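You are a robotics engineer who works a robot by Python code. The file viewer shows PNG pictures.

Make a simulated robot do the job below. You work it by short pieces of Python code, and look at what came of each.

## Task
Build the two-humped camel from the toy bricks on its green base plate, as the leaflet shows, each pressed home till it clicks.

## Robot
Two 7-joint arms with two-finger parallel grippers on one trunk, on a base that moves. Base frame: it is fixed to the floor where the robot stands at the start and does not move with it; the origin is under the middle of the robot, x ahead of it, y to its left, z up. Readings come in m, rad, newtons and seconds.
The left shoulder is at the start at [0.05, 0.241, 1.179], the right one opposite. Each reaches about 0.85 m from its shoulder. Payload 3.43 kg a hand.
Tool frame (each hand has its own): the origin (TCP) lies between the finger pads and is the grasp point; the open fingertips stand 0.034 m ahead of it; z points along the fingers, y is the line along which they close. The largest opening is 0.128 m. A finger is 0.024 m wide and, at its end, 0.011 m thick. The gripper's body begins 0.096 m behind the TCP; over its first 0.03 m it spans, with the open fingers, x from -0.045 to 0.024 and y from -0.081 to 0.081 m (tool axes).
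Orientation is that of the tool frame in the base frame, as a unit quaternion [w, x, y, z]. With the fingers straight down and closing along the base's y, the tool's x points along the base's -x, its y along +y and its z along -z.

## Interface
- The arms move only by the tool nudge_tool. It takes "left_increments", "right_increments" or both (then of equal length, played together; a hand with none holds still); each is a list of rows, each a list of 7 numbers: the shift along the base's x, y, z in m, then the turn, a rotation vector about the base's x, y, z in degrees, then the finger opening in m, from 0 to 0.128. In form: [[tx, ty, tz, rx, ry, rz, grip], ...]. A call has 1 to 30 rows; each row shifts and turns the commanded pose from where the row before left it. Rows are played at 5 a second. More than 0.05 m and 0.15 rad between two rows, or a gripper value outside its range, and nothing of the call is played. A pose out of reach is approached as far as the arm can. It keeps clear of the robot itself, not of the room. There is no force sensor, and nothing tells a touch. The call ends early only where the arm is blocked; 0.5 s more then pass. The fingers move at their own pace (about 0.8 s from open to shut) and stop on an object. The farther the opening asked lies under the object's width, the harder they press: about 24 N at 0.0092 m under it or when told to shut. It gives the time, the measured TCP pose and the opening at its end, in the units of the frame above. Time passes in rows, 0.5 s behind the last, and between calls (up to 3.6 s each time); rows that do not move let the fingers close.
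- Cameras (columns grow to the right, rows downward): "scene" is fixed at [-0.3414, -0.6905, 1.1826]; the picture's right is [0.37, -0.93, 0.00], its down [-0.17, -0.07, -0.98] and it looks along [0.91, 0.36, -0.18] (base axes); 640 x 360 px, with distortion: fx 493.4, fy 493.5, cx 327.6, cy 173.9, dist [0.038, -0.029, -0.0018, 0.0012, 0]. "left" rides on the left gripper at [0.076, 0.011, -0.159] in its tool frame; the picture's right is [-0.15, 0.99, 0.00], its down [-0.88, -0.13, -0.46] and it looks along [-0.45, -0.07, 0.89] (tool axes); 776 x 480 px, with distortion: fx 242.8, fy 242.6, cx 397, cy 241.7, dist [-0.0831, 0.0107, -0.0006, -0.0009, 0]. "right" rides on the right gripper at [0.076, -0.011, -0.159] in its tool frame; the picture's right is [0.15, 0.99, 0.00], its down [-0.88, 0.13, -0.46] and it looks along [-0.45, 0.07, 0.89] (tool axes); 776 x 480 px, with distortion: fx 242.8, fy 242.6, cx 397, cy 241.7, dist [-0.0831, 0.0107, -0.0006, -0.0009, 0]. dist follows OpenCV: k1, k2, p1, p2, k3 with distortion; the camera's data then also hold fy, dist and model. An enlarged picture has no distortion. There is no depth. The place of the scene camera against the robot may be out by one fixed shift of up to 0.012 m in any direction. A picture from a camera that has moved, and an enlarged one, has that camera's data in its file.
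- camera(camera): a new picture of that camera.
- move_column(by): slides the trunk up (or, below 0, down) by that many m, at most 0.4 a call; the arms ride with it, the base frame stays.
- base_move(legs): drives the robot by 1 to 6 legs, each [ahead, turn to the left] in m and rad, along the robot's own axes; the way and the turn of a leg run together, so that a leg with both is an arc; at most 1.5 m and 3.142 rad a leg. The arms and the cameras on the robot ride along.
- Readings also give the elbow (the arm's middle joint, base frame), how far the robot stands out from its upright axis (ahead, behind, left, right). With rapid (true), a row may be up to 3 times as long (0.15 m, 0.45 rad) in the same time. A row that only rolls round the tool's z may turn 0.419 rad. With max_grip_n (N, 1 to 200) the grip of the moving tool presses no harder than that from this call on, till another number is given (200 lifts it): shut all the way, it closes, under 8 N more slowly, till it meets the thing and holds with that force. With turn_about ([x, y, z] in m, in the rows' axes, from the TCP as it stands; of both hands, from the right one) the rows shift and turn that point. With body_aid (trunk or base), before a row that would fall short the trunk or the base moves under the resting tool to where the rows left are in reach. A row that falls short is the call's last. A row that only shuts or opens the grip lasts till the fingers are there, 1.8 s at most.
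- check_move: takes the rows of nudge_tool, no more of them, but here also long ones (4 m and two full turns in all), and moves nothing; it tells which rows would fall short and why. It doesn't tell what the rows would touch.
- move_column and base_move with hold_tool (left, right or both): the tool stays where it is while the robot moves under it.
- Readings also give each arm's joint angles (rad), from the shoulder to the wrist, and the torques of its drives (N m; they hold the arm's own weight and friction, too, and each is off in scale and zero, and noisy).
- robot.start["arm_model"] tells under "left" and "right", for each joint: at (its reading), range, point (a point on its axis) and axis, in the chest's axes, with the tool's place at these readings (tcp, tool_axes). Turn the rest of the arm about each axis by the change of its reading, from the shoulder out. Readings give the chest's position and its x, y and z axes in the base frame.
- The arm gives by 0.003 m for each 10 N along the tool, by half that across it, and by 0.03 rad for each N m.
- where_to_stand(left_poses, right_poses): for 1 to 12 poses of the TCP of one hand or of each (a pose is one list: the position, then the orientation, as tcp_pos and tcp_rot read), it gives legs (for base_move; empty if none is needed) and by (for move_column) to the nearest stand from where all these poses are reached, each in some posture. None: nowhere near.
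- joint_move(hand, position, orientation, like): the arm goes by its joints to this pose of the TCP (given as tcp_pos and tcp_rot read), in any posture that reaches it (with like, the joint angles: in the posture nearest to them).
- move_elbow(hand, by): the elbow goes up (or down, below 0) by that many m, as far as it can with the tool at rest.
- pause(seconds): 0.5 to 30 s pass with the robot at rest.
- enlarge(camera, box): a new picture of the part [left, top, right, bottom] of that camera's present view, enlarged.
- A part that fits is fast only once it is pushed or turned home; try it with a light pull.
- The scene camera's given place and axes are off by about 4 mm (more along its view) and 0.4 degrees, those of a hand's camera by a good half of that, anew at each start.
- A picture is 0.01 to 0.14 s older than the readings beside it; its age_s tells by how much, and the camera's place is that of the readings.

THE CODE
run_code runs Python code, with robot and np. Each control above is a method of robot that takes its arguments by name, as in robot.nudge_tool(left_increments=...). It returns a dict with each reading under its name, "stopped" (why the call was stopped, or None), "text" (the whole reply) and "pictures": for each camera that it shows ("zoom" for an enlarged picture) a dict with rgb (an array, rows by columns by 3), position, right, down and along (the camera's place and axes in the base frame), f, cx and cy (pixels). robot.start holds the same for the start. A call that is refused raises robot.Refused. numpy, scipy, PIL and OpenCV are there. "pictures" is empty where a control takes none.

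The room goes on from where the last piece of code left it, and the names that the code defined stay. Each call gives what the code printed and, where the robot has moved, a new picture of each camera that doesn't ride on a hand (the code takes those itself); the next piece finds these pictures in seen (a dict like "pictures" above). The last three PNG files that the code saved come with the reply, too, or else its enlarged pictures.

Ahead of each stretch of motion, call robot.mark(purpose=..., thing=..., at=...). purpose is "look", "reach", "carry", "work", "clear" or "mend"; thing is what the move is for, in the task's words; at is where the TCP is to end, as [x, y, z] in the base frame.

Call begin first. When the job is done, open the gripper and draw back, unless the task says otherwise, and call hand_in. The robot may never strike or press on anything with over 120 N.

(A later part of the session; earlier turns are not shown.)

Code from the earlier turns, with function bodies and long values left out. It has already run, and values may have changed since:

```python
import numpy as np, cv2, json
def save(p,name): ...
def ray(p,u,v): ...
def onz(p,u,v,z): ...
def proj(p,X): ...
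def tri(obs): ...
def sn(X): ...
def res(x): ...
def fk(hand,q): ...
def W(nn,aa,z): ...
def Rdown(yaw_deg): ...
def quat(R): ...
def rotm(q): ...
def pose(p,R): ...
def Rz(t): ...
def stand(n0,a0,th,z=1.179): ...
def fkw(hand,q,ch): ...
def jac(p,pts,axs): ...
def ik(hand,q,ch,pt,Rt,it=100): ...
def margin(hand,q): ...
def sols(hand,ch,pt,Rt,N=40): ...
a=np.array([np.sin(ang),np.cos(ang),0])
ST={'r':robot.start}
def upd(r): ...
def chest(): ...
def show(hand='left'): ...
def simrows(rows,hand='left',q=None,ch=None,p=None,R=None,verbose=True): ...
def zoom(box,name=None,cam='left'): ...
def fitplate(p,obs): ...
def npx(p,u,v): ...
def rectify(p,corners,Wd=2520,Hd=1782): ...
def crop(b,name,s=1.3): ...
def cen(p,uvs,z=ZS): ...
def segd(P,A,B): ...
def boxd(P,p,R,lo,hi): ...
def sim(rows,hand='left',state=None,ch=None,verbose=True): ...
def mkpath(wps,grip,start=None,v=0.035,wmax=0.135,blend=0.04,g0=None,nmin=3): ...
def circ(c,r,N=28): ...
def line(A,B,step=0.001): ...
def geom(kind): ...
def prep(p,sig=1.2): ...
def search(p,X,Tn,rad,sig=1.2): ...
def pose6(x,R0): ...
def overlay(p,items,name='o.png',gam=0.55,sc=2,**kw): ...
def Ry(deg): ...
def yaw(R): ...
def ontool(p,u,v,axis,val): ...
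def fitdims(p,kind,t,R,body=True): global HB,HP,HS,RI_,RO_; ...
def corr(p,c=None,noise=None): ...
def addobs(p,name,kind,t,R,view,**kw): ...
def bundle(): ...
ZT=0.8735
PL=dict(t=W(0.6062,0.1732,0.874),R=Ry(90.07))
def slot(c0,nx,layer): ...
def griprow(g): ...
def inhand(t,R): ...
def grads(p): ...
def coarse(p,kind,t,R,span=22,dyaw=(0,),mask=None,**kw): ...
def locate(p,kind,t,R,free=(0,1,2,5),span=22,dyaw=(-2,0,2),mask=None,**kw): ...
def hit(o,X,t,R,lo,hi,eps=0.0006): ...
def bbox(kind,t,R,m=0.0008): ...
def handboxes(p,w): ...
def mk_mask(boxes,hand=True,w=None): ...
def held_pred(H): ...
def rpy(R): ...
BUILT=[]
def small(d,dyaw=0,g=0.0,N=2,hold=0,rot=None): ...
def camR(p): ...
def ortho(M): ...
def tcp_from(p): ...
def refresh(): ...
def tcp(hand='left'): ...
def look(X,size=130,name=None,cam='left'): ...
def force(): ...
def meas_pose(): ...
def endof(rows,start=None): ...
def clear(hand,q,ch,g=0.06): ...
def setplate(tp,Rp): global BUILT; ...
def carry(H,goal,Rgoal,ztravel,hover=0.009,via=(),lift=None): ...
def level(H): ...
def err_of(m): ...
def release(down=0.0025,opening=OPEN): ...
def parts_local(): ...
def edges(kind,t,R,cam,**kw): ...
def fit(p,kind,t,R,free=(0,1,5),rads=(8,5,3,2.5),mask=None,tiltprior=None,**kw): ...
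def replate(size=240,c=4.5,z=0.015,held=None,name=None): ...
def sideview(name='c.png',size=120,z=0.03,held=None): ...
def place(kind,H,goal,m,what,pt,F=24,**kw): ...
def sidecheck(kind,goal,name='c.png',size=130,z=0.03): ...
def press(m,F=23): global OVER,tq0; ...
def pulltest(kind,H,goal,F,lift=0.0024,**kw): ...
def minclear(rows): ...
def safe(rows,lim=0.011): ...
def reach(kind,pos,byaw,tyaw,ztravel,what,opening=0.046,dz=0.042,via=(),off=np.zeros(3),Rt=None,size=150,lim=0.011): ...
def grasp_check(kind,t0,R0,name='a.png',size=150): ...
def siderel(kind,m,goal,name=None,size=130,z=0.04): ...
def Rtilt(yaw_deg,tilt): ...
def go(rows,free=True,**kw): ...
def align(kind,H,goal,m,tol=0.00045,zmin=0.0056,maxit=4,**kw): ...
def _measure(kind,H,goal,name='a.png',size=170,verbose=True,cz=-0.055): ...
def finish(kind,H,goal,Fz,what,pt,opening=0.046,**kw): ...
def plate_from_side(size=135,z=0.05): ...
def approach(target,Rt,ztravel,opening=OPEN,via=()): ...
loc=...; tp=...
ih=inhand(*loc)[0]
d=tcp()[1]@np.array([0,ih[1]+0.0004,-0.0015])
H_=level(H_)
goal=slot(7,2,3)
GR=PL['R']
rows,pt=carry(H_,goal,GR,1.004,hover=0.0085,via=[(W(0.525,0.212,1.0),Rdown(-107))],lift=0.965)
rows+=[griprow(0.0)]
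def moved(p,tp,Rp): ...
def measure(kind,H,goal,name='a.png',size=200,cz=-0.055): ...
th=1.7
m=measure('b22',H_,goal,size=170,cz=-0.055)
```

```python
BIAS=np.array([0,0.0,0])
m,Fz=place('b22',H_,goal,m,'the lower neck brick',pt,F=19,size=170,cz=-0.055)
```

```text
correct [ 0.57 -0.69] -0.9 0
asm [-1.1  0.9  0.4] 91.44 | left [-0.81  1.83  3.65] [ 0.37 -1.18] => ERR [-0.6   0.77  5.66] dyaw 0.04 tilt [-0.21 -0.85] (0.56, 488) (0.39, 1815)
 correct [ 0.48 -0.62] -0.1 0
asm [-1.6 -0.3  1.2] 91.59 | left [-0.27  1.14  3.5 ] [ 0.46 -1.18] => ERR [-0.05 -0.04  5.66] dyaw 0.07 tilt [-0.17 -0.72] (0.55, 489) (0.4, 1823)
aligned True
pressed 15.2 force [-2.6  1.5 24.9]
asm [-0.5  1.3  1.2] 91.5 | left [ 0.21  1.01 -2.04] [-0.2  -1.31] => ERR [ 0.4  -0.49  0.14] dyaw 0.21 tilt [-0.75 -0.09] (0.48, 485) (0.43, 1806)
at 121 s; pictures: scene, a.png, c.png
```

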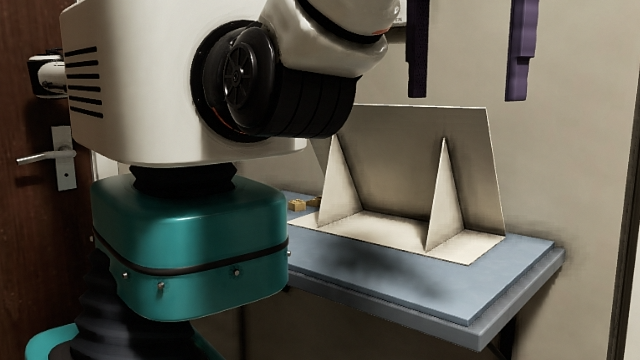

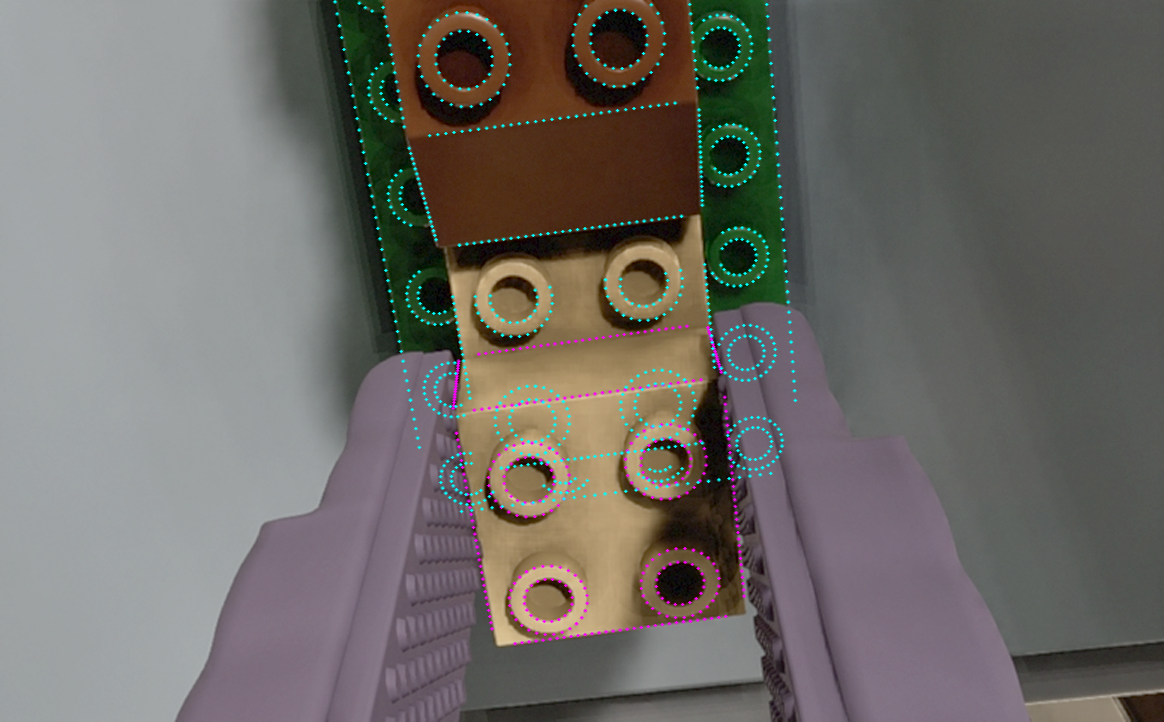

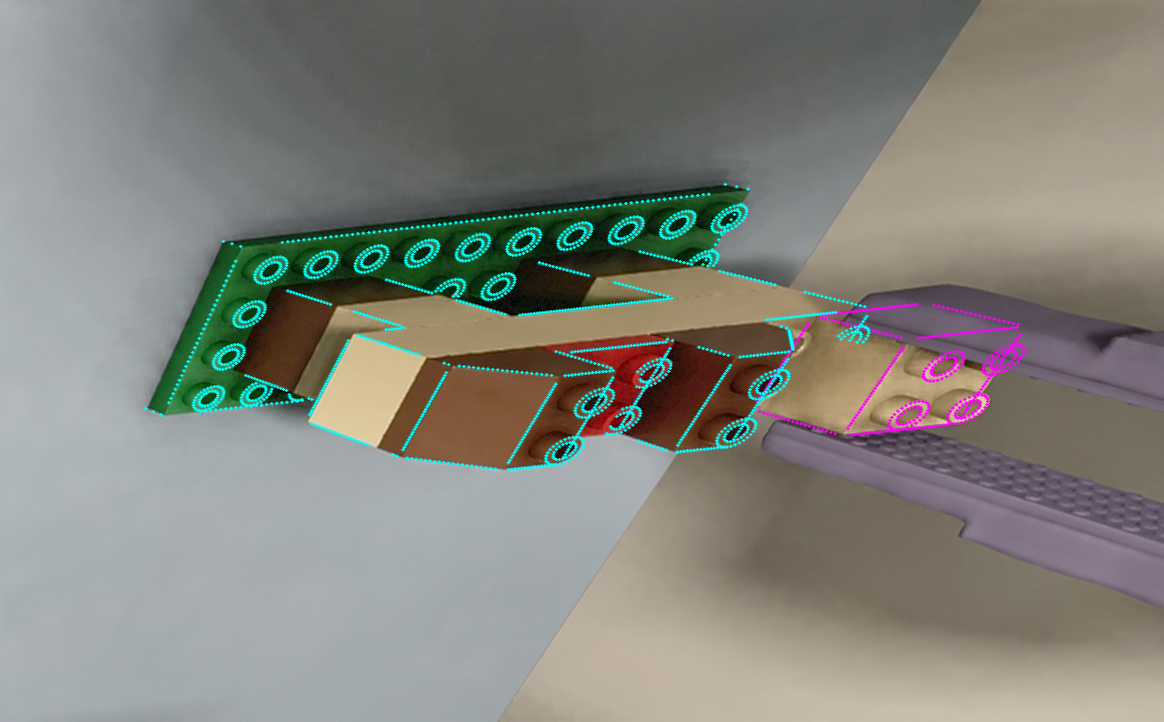

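```python
m,ok=finish('b22',H_,goal,Fz,'the lower neck brick',pt,size=170,cz=-0.055)
T4=W(0.7312,0.033,ZT)
for tl in (20,24,28):
    Rt=Rtilt(-104.9,tl);xh=Rdown(-104.9)[:,0]
    tg=T4+0.008*xh+[0,0,0.0025+0.012*np.sin(np.radians(tl))]-0.034*Rt[:,2]
    rows=approach(tg,Rt,1.008,0.042,via=[(W(0.68,0.14,0.995),Rtilt(-100,tl*0.75)),(W(0.735,0.07,0.96),Rt)]);print(tl,sn(tg));sim(rows);print(robot.check_move(left_increments=rows)['text'])
```

```text
pull 11.3 force [ 1.  -0.7 -0.6]
asm [-1.5 -0.8  1.9] 91.82 | left [ 0.16  1.24 -2.45] [-0.18 -0.64] => ERR [ 0.28 -0.43  0.02] dyaw 0.23 tilt [-0.57  0.67] (0.45, 489) (0.44, 1832)
20 [0.7321 0.0365 0.9121]
sim 14 rows q [ 1.37  1.25 -1.46  1.54 -1.29  1.4  -1.33] elbow [0.487 0.253 1.161] margins [1.44 0.74 1.1  0.53 1.37 0.22 1.64] err 0.0 {'upper': 0.249, 'fore': 0.105, 'wrist': 0.071, 'body': 0.068, 'cam': 0.013, 'fing': 0.039, 'wall': 0.048, 'side': 0.033}
every row is in reach
24 [0.7327 0.0386 0.9119]
sim 14 rows q [ 1.37  1.26 -1.47  1.5  -1.21  1.39 -1.4 ] elbow [0.484 0.255 1.161] margins [1.44 0.74 1.09 0.53 1.37 0.23 1.59] err 0.0 {'upper': 0.25, 'fore': 0.12, 'wrist': 0.083, 'body': 0.076, 'cam': 0.027, 'fing': 0.04, 'wall': 0.046, 'side': 0.033}
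every row is in reach
28 [0.7332 0.0407 0.9117]
sim 14 rows q [ 1.36  1.26 -1.49  1.45 -1.13  1.38 -1.48] elbow [0.483 0.255 1.16 ] margins [1.44 0.74 1.08 0.53 1.37 0.23 1.53] err 0.0 {'upper': 0.251, 'fore': 0.135, 'wrist': 0.094, 'body': 0.085, 'cam': 0.041, 'fing': 0.04, 'wall': 0.043, 'side': 0.033}
every row is in reach
at 123 s; pictures: scene, a.png, c.png
```

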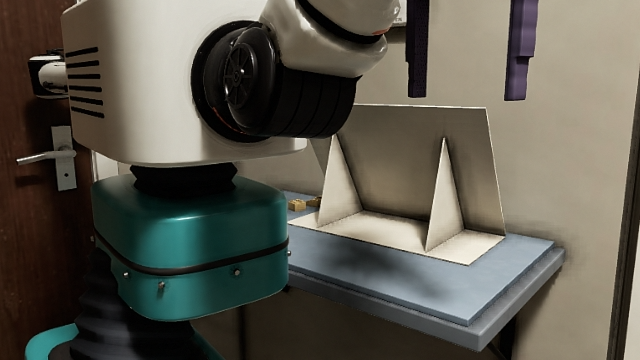

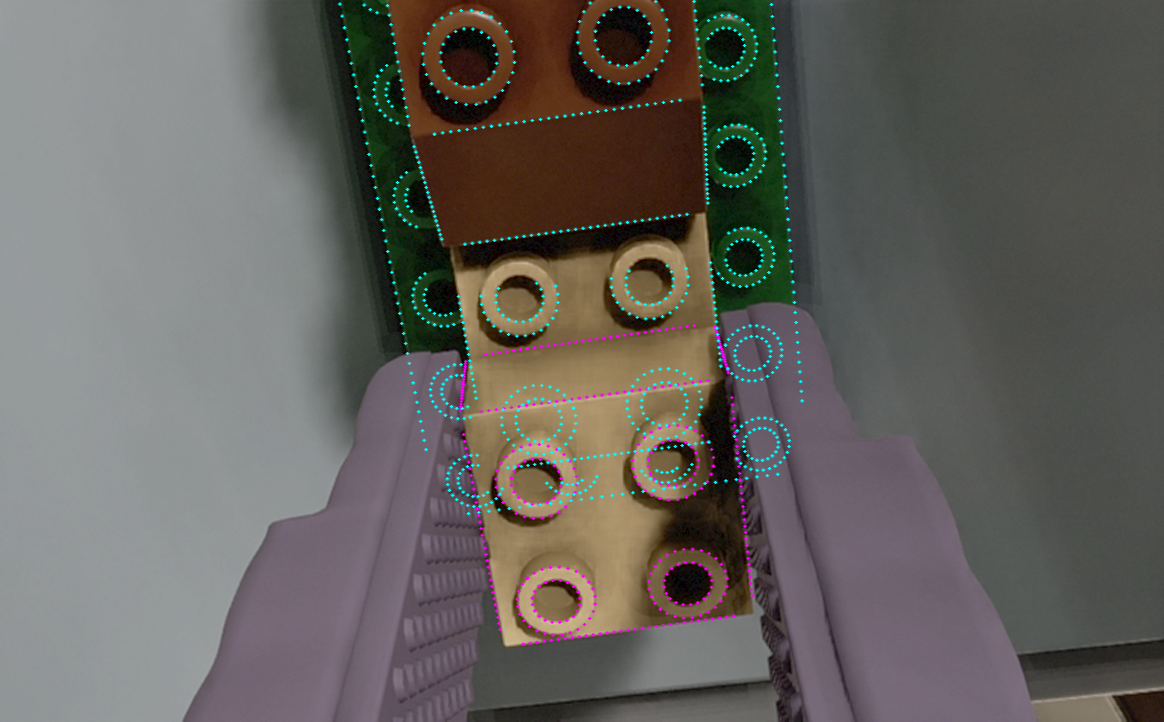

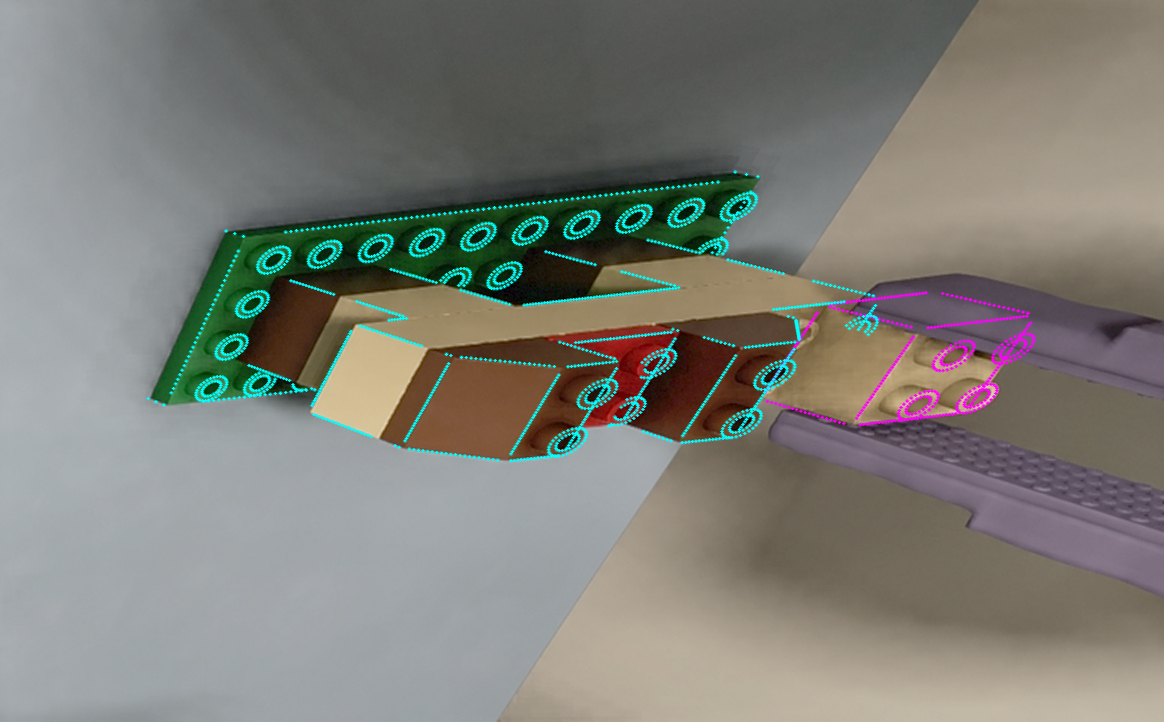

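```python
tl=22;Rt=Rtilt(-104.9,tl);xh=Rdown(-104.9)[:,0]
loc=reach('b22',T4,75.1,-104.9,1.008,'fourth tan 2x2 brick (neck)',opening=0.044,dz=0.034,Rt=Rt,off=0.008*xh+[0,0,0.0035+0.012*np.sin(np.radians(tl))],via=[(W(0.68,0.14,0.995),Rtilt(-100,tl*0.75)),(W(0.735,0.07,0.96),Rt)])
tp,Rp,e=plate_from_side(150,0.055)
```

```text
sim 14 rows q [ 1.37  1.25 -1.47  1.52 -1.25  1.39 -1.36] elbow [0.485 0.254 1.161] margins [1.44 0.74 1.1  0.53 1.37 0.23 1.61] err 0.0 {'upper': 0.25, 'fore': 0.113, 'wrist': 0.077, 'body': 0.072, 'cam': 0.02, 'fing': 0.039, 'wall': 0.047, 'side': 0.033}
  off cmd mm [-0.5 -0.5 -0.6] deg [ 0.23 -0.11 -0.06]
t 126.5 stopped None tcp(n,a,z) [0.7317 0.0363 0.913 ] x [-0.2391 -0.897   0.3718] z [-0.0955 -0.3594 -0.9283] w 0.0438 elbow [0.485  0.2566 1.1569] q [1.34, 1.251, -1.435, 1.531, -1.265, 1.393, -1.358]
[0.7317 0.0325 0.8743] 75.11448823250666 (0.27, 316) [-11.0106  -0.946   37.333 ]
plate from side [0.5955 0.1694 0.8694] 91.62 (0.47, 2048)
at 127 s; pictures: scene, b.png, l.png
```

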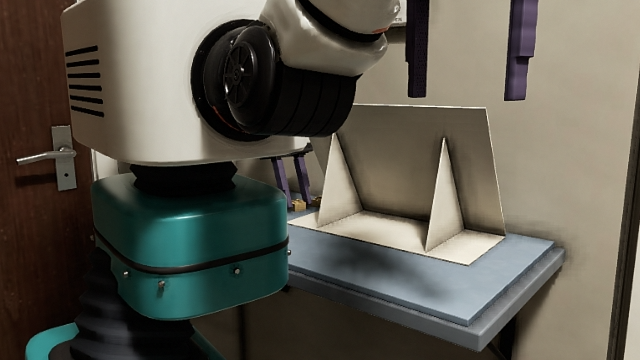

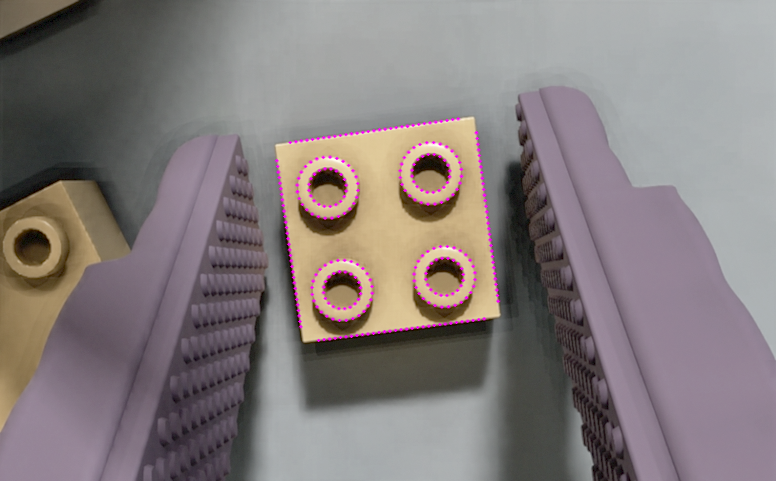

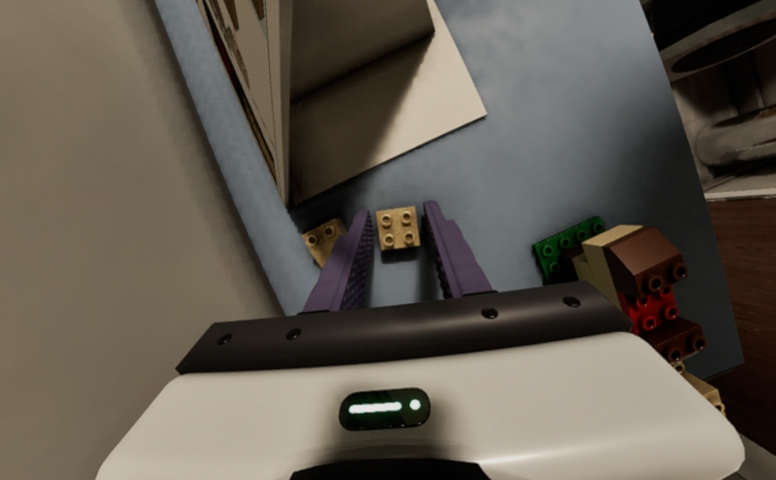

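```python
setplate(W(0.5955,0.1700,0.874),Ry(91.7))
go([griprow(0.0)])
H_=grasp_check('b22',*loc,'b.png',size=130)
H_=level(H_);goal=slot(7,2,4);GR=PL['R']
rows,pt=carry(H_,goal,GR,1.024,hover=0.0085,via=[(W(0.725,0.09,0.985),Rtilt(-102,22)),(W(0.665,0.19,1.018),Rtilt(-94,22))],lift=0.95);rows+=[griprow(0.0)];safe(rows)
robot.mark(purpose='carry',thing='fourth tan 2x2 brick (upper neck) onto the lower neck',at=pt.tolist())
go(rows);show()
m=measure('b22',H_,goal,size=190,cz=-0.04)
```

```text
off cmd mm [-0.4 -0.2 -0.4] deg [ 0.17 -0.09 -0.03]
width 0.0309 brick [0.7306 0.0332 0.8746] 75.2 [ 0.98 -0.6 ] (0.34, 300) in hand [-11.19   0.17  36.88]
sim 14 rows q [ 1.49  1.93 -1.39  1.76 -1.15  1.62 -1.43] elbow [0.292 0.313 1.193] margins [1.47 0.64 1.14 0.76 1.6  0.33 1.57] err 0.0 {'upper': 0.25, 'fore': 0.114, 'wrist': 0.076, 'body': 0.072, 'cam': 0.02, 'fing': 0.055, 'wall': 0.048, 'side': 0.032}
  off cmd mm [0.7 2.2 0.2] deg [-0.28  0.34 -0.15]
t 130.4 stopped None tcp(n,a,z) [0.5949 0.2232 1.0046] x [ 0.0247 -0.9256  0.3778] z [ 0.0037 -0.3778 -0.9259] w 0.0309 elbow [0.2948 0.3134 1.1882] q [1.513, 1.916, -1.398, 1.733, -1.148, 1.646, -1.44]
asm [0.6 0.5 0.8] 91.7 | left [-0.58  1.05  8.66] [1.72 0.08] => ERR [-0.12  0.62  9.3 ] dyaw -0.32 tilt [0.44 1.2 ] (0.46, 515) (0.44, 2004)
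at 130 s; pictures: scene, b.png, a.png, c.png
```

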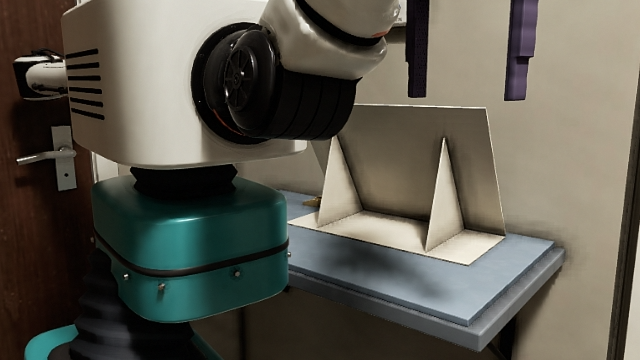

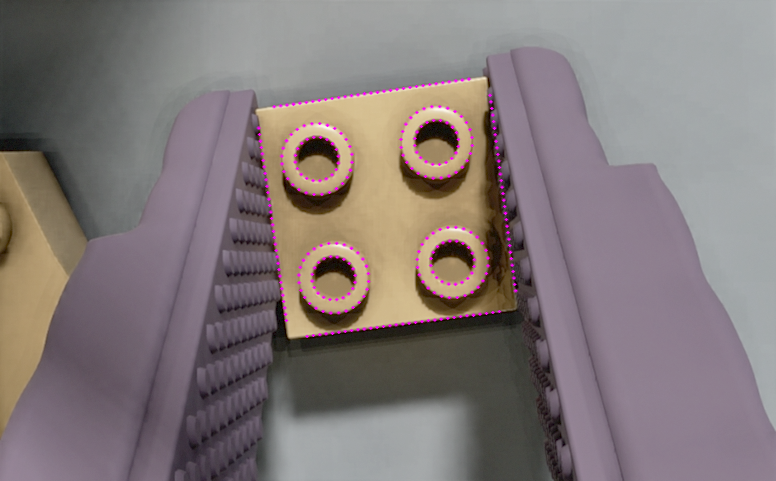

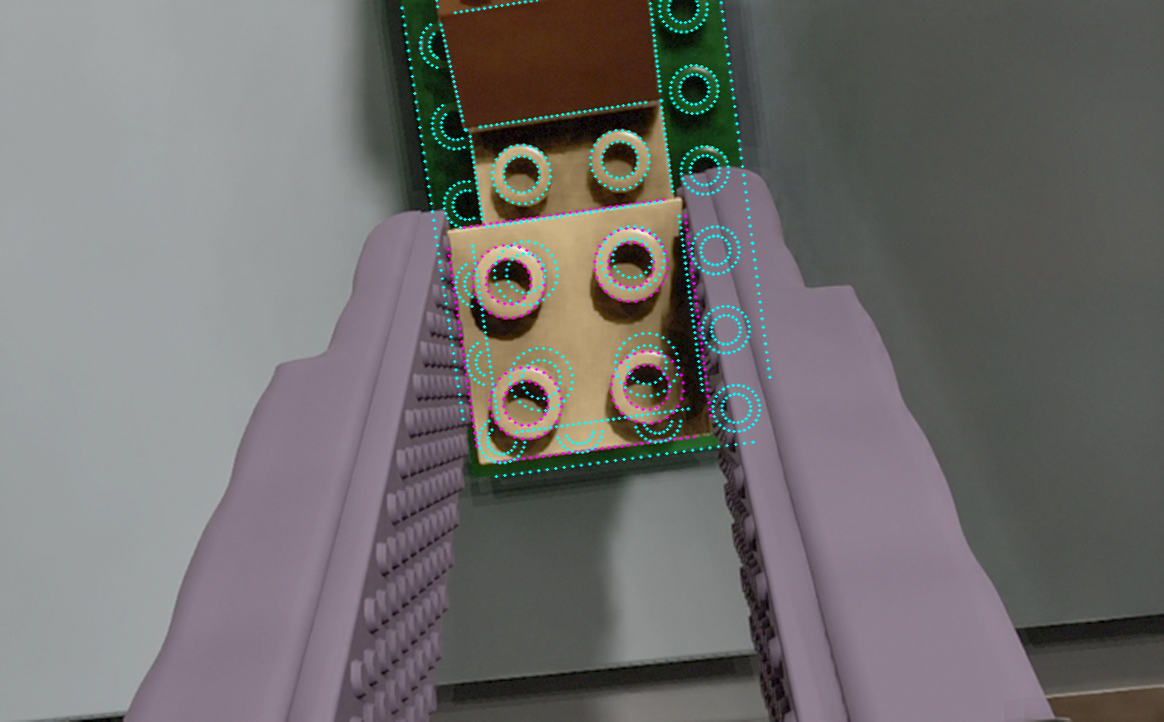

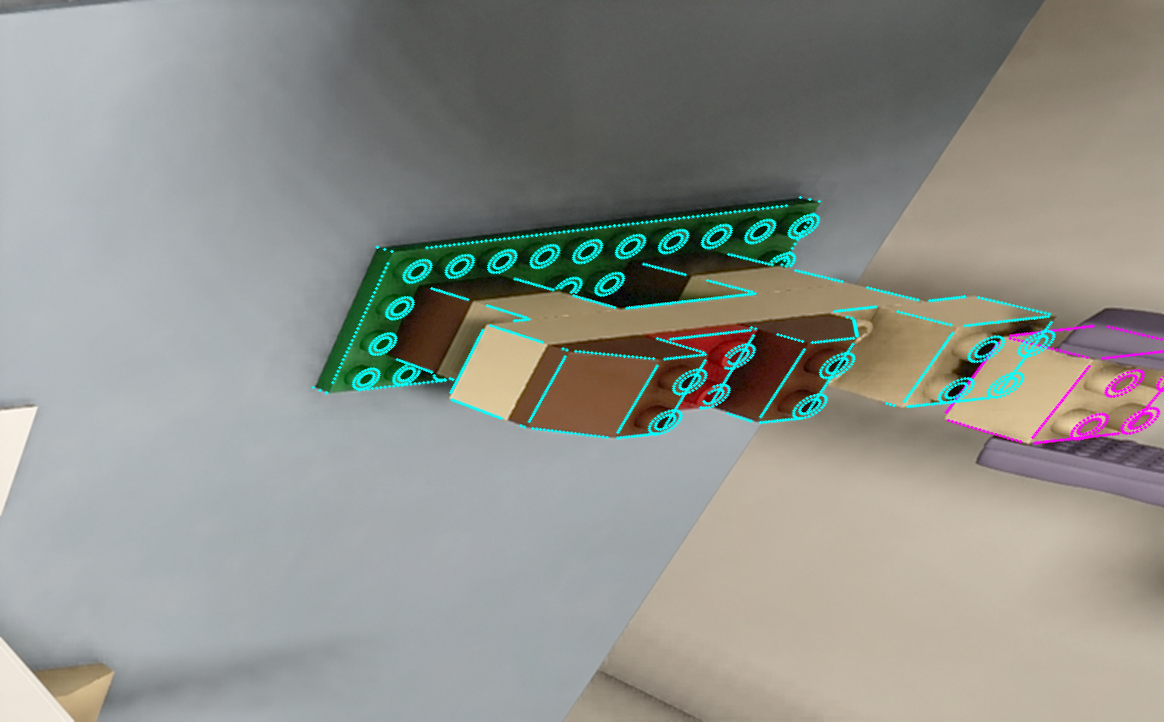

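```python
import inspect
def measure(kind,H,goal,name='a.png',size=200,cz=-0.055):
    m=_measure(kind,H,goal,name=None,size=size,cz=cz,verbose=False)
    e0=m['err6'].copy()
    L_,dR=moved(m['pic'],m['tp'],m['Rp']);pp,RR=tcp();L_['tcp']=(PL['t']+dR@(pp-m['tp']),dR@RR)
    tb=PL['t']+dR@(m['t6']-m['tp']);Rb=dR@m['R6']
    pz=look(PL['t']+W(0,0.015,0.5*(goal[2]-ZT)+0.028),145,None,'right');pz['tcp']=tcp()
    mk=mk_mask([bbox(kind,m['t6'],m['R6'],m=0.002)])
    t0,R0=coarse(pz,'asm',PL['t'],PL['R'],36,(0,),mk)
    tp,Rp,ep=fit(pz,'asm',t0,R0,free=(0,1,2,5),rads=(6,4,3),mask=mk)
    tp,Rp,ep=fit(pz,'asm',tp,Rp,free=(0,1,2,3,4,5),rads=(3,2.5),mask=mk,tiltprior=0.15)
    R_,_=moved(pz,tp,Rp);R_['tcp']=L_['tcp']
    mk2=mk_mask([bbox(*b,m=0) for b in BUILT if b[1][2]>goal[2]-0.001],w=ST['r']['left_width']+0.001)
    t1,R1=coarse(R_,kind,tb,Rb,12,(0,),mk2)
    hh=np.array([0,0,0.015]);rl=tb+hh-L_['position'];rl/=np.linalg.norm(rl);rr=t1+hh-R_['position'];rr/=np.linalg.norm(rr)
    Wl=np.eye(3)-np.outer(rl,rl);Wr=np.eye(3)-np.outer(rr,rr);t2=np.linalg.solve(4*Wl+Wr,4*Wl@tb+Wr@t1)
    t,R,e=fit([L_,R_],kind,t2,Rb,free=(0,1,2,3,4,5),rads=(3,2.5,2.5),mask=mk2)
    c_=t+R@np.array([0,0,0.02]);Rf=Ry(yaw(R));tf,Rf,ef=fit([L_,R_],kind,c_-[0,0,0.02],Rf,free=(0,1,2,5),rads=(3,2.5),mask=mk2)
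    m['err6']=t-goal;m['errflat']=tf-goal;m['dyaw']=(yaw(R)-yaw(PL['R'])+45)%90-45;m['tilt']=rpy(R)
    print('asm',(sn(m['tp']-PL['t'])*1e3).round(1),round(yaw(m['Rp']),2),'| left',(sn(e0)*1e3).round(2),rpy(Rb),'=> ERR',(sn(m['err6'])*1e3).round(2),'dyaw',round(m['dyaw'],2),'tilt',m['tilt'],e,'| if level',(sn(tf-goal)*1e3).round(2),ef)
    if name:
        overlay(L_,[(kind,t,R),('asm',PL['t'],PL['R'])],name,sc=1.5);overlay(R_,[(kind,t,R),('asm',PL['t'],PL['R'])],'c.png',sc=2)
    return m
m=measure('b22',H_,goal,size=190,cz=-0.04)
m=measure('b22',H_,goal,size=240,cz=-0.06)
```

```text
asm [0.6 0.5 0.8] 91.7 | left [-0.56  1.05  8.66] [1.67 0.07] => ERR [0.07 0.96 9.14] dyaw -0.3 tilt [-0.02  0.27] (0.43, 504) | if level [0.06 1.06 9.17] (0.43, 503)
asm [0.6 0.5 0.6] 91.79 | left [-0.38  0.93  8.83] [1.29 0.22] => ERR [-0.05  0.44  9.39] dyaw -0.3 tilt [0.3  1.48] (0.44, 517) | if level [0.08 1.   9.28] (0.47, 505)
at 130 s; pictures: a.png, c.png
```

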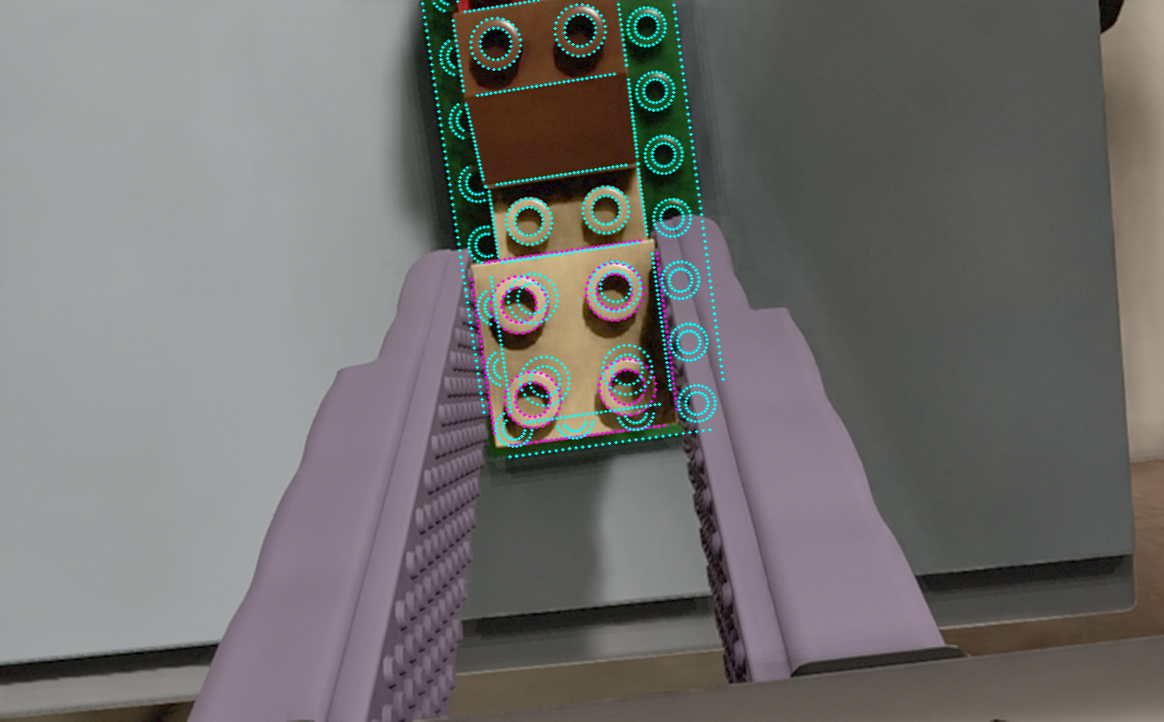

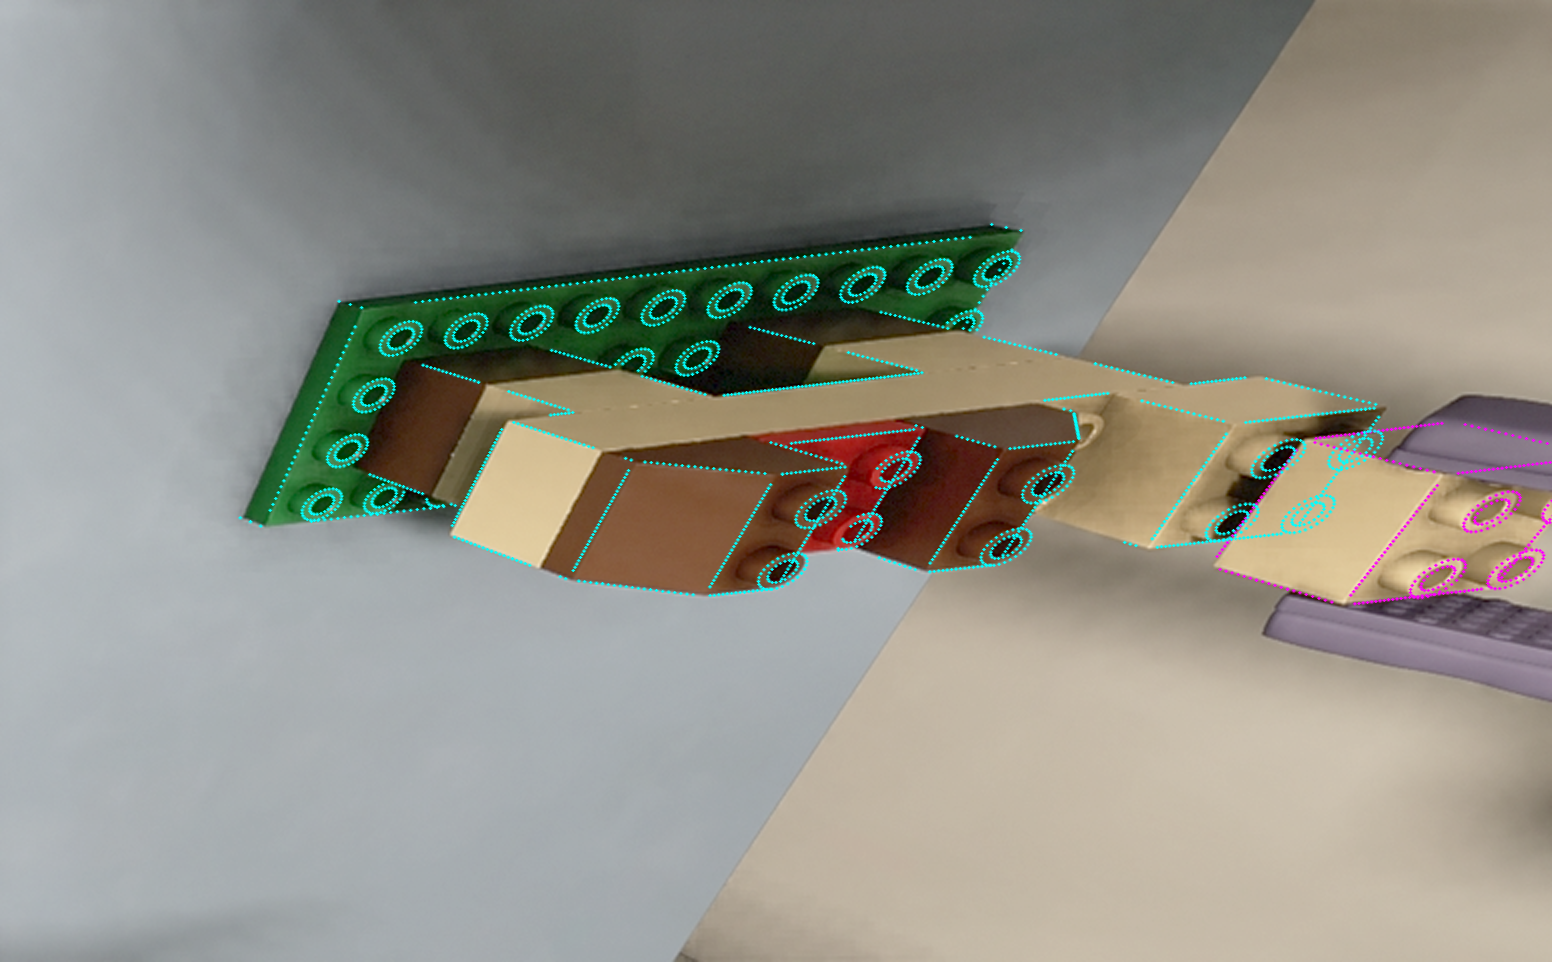

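```python
def err_of(m): return sn(0.35*m['err6']+0.65*m['errflat'])-BIAS
BIAS=np.array([0,0.0001,0])
m,Fz=place('b22',H_,goal,m,'the upper neck brick',pt,F=20,size=200,cz=-0.05)
```

```text
correct [-0.04 -0.7 ] -3.0 0.3
asm [-0.5  1.7  1. ] 91.87 | left [-0.38 -0.6   4.53] [0.5  0.47] => ERR [-0.36 -0.97  5.77] dyaw 0.1 tilt [0.15 1.45] (0.48, 534) | if level [-0.28 -0.43  5.52] (0.47, 528)
 correct [0.24 0.58] -0.0 0
asm [-0.7  0.9  1.5] 91.85 | left [0.37 0.4  5.11] [0.79 0.29] => ERR [0.63 0.51 5.52] dyaw 0.1 tilt [-0.  0.] (0.44, 527) | if level [0.63 0.51 5.54] (0.44, 524)
 correct [-0.5  -0.33] 0.1 0
asm [0.6 1.6 1.3] 91.83 | left [-0.48 -0.61  5.59] [0.52 0.5 ] => ERR [-0.38 -0.34  6.45] dyaw 0.12 tilt [ 0.07 -0.24] (0.42, 518) | if level [-0.35 -0.43  6.47] (0.43, 525)
 correct [0.29 0.4 ] -0.9 0
asm [0.1 1.7 0.9] 91.87 | left [-0.31 -0.51  4.61] [0.57 0.49] => ERR [-0.3  -0.8   5.81] dyaw 0.11 tilt [0.25 1.25] (0.51, 535) | if level [-0.18 -0.33  5.59] (0.5, 526)
aligned False
at 133 s; pictures: scene, a.png, c.png
```

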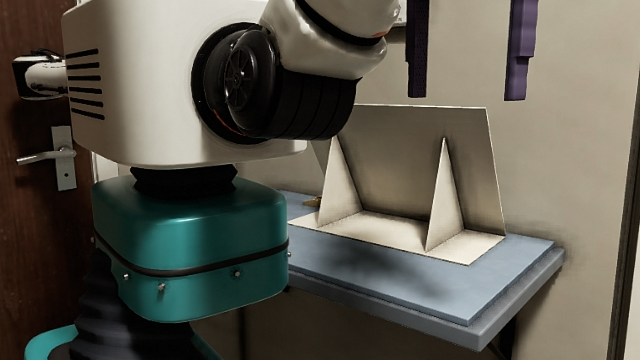

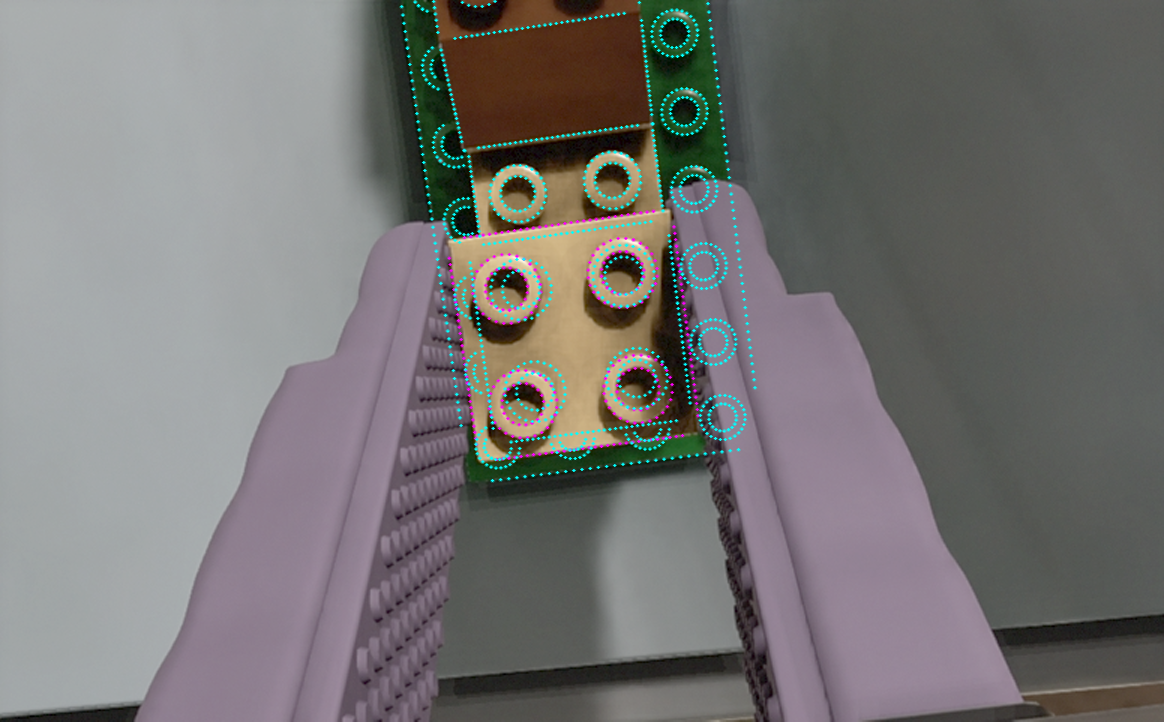

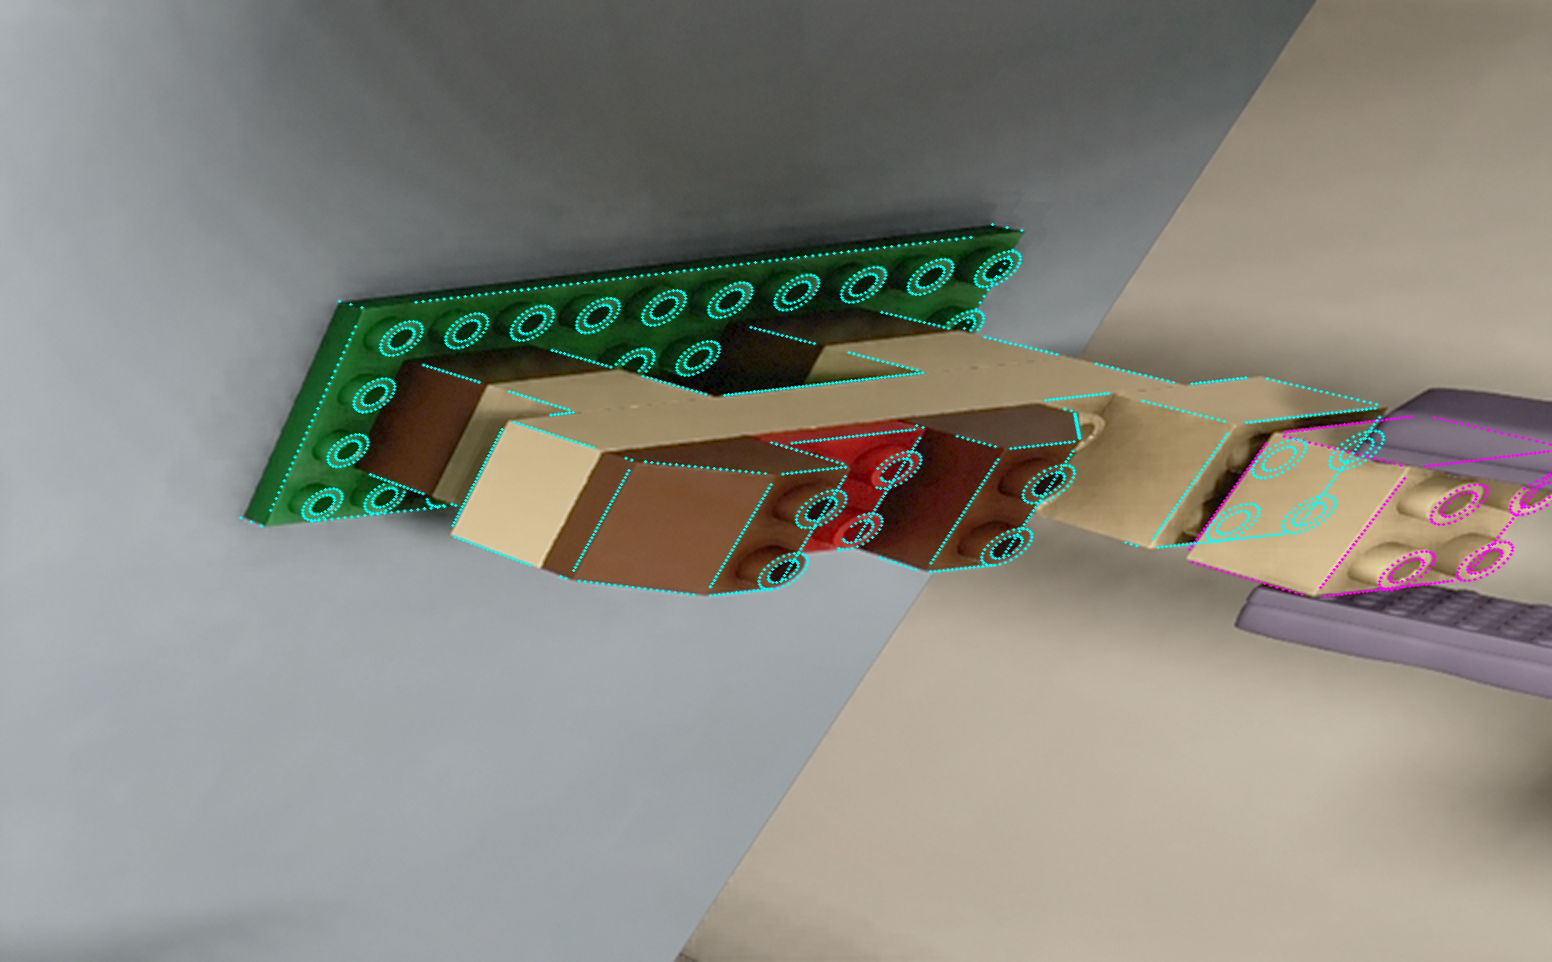

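```python
robot.mark(purpose='work',thing='press the upper neck brick home',at=pt.tolist())
tq0=np.array(ST['r']['left_joint torques']);OVER=0.0095
go(small(W(0.0001,0.0002,-0.003),N=1)+small([0,0,-(0.0056+OVER-0.003)],N=3,hold=1),free=False);print(force());Fz=force()[2]
m=measure('b22',H_,goal,size=200,cz=-0.05)
```

```text
[-2.4  3.1 20. ]
asm [-1.2  1.9  0. ] 91.83 | left [-0.29  0.01 -0.68] [0.61 0.44] => ERR [ 0.04  0.14 -0.19] dyaw 0.12 tilt [-0.28  0.09] (0.45, 513) | if level [-0.08  0.17 -0.18] (0.45, 518)
at 134 s; pictures: scene, a.png, c.png
```

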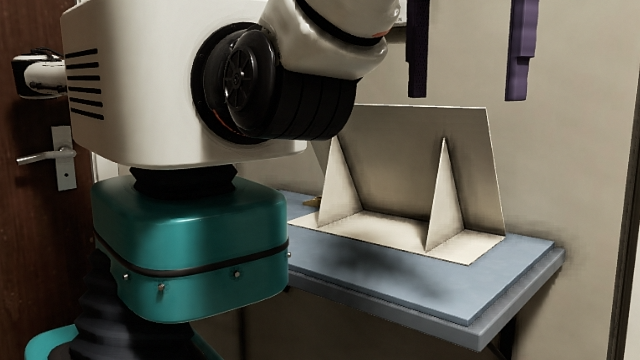

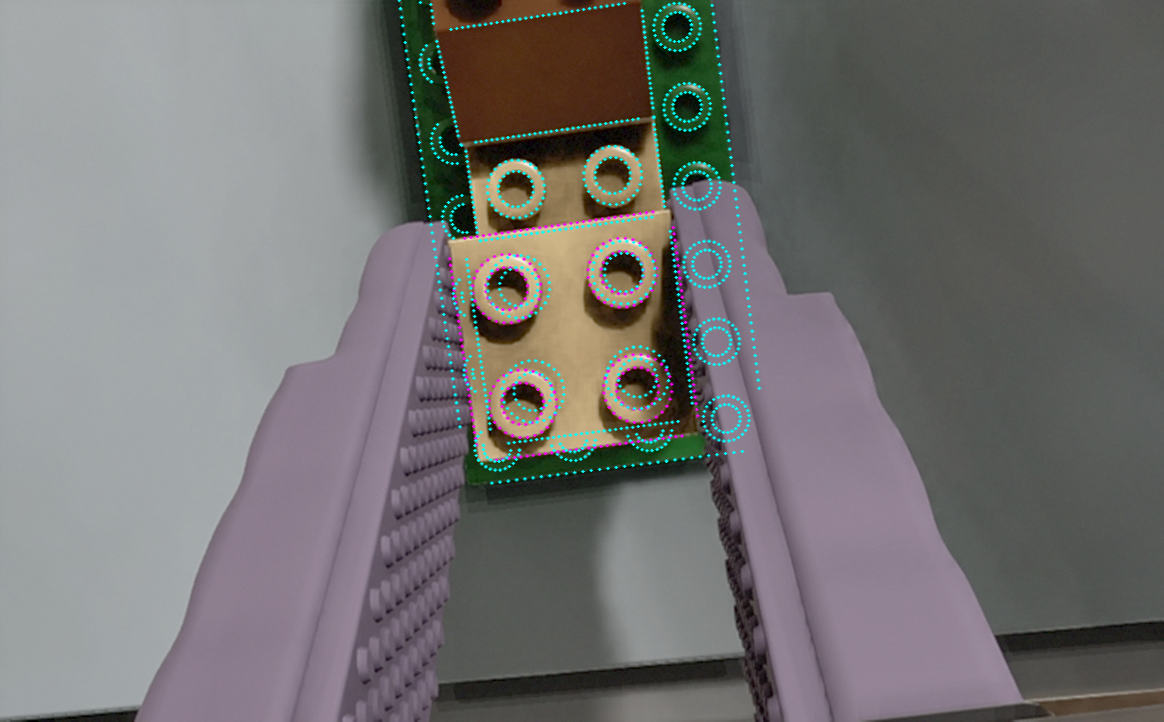

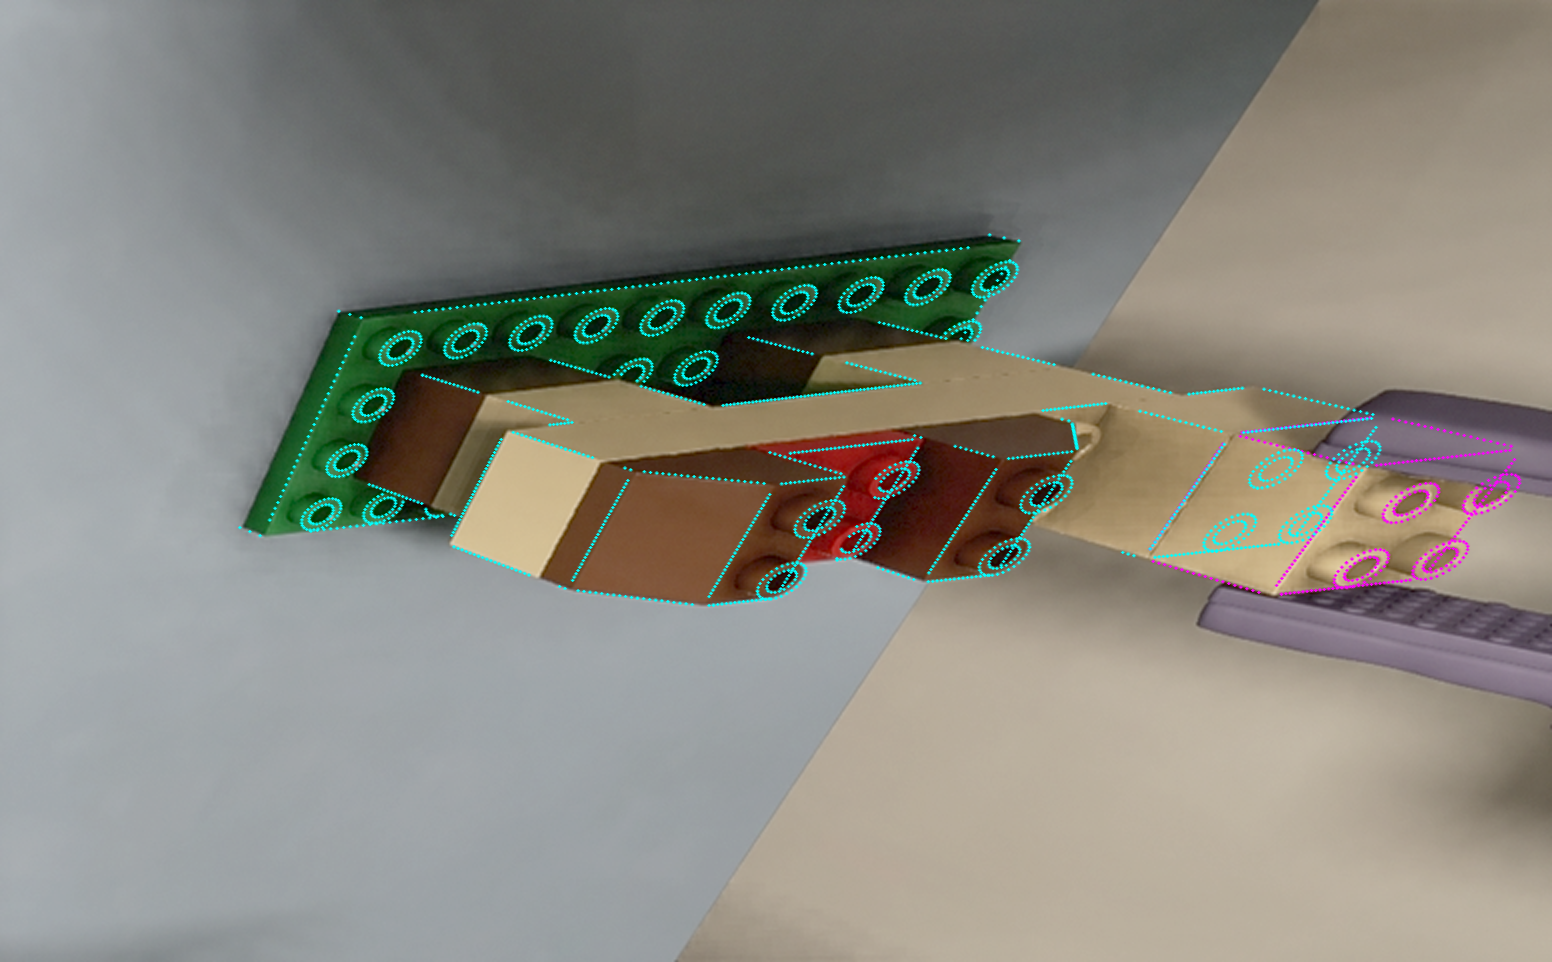

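```python
m,ok=finish('b22',H_,goal,Fz,'the upper neck brick',pt,size=200,cz=-0.05)
if ok:
    HD=W(0.7902,0.030,ZT);tl=20;Rt=Rtilt(-86.9,tl);xh=Rdown(-86.9)[:,0]
    loc=reach('s23',HD,93.1,-86.9,1.032,'tan 2x3 slope (head)',opening=0.046,dz=0.034,Rt=Rt,off=0.0155*xh+[0,0,0.0032+0.012*np.sin(np.radians(tl))],via=[(W(0.68,0.17,1.02),Rtilt(-88,21)),(W(0.775,0.08,0.965),Rt)],size=170)
    tp,Rp,e=plate_from_side(150,0.06)
```

```text
pull 11.3 force [-0.8  0.9  0.3]
asm [-1.3  1.8  2.9] 91.82 | left [-0.21  0.02 -0.95] [0.54 0.82] => ERR [0.06 0.19 0.03] dyaw 0.12 tilt [-0.26  0.33] (0.42, 517) | if level [-0.05  0.31  0.01] (0.4, 513)
sim 16 rows q [ 1.35  1.14 -1.4   1.39 -1.35  1.35 -1.06] elbow [0.513 0.231 1.15 ] margins [1.45 0.65 1.17 0.77 1.51 0.27 1.58] err 0.0 {'upper': 0.225, 'fore': 0.111, 'wrist': 0.076, 'body': 0.059, 'cam': 0.042, 'fing': 0.027, 'wall': 0.013, 'side': 0.032}
  off cmd mm [ 0.2 -0.1  2.3] deg [-0.   -0.01 -0.1 ]
t 139.8 stopped None tcp(n,a,z) [0.7901 0.0253 0.9157] x [ 0.0498 -0.9379  0.3433] z [ 0.0175 -0.3429 -0.9392] w 0.0458 elbow [0.5146 0.2315 1.1523] q [1.375, 1.136, -1.433, 1.384, -1.339, 1.34, -1.07]
[0.7898 0.0292 0.8762] 93.42992475580843 (0.26, 270) [-17.3133   0.133   35.8095]
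plate from side [0.5956 0.1692 0.8715] 91.57 (0.41, 2138)
at 140 s; pictures: scene, c.png, b.png, l.png
```

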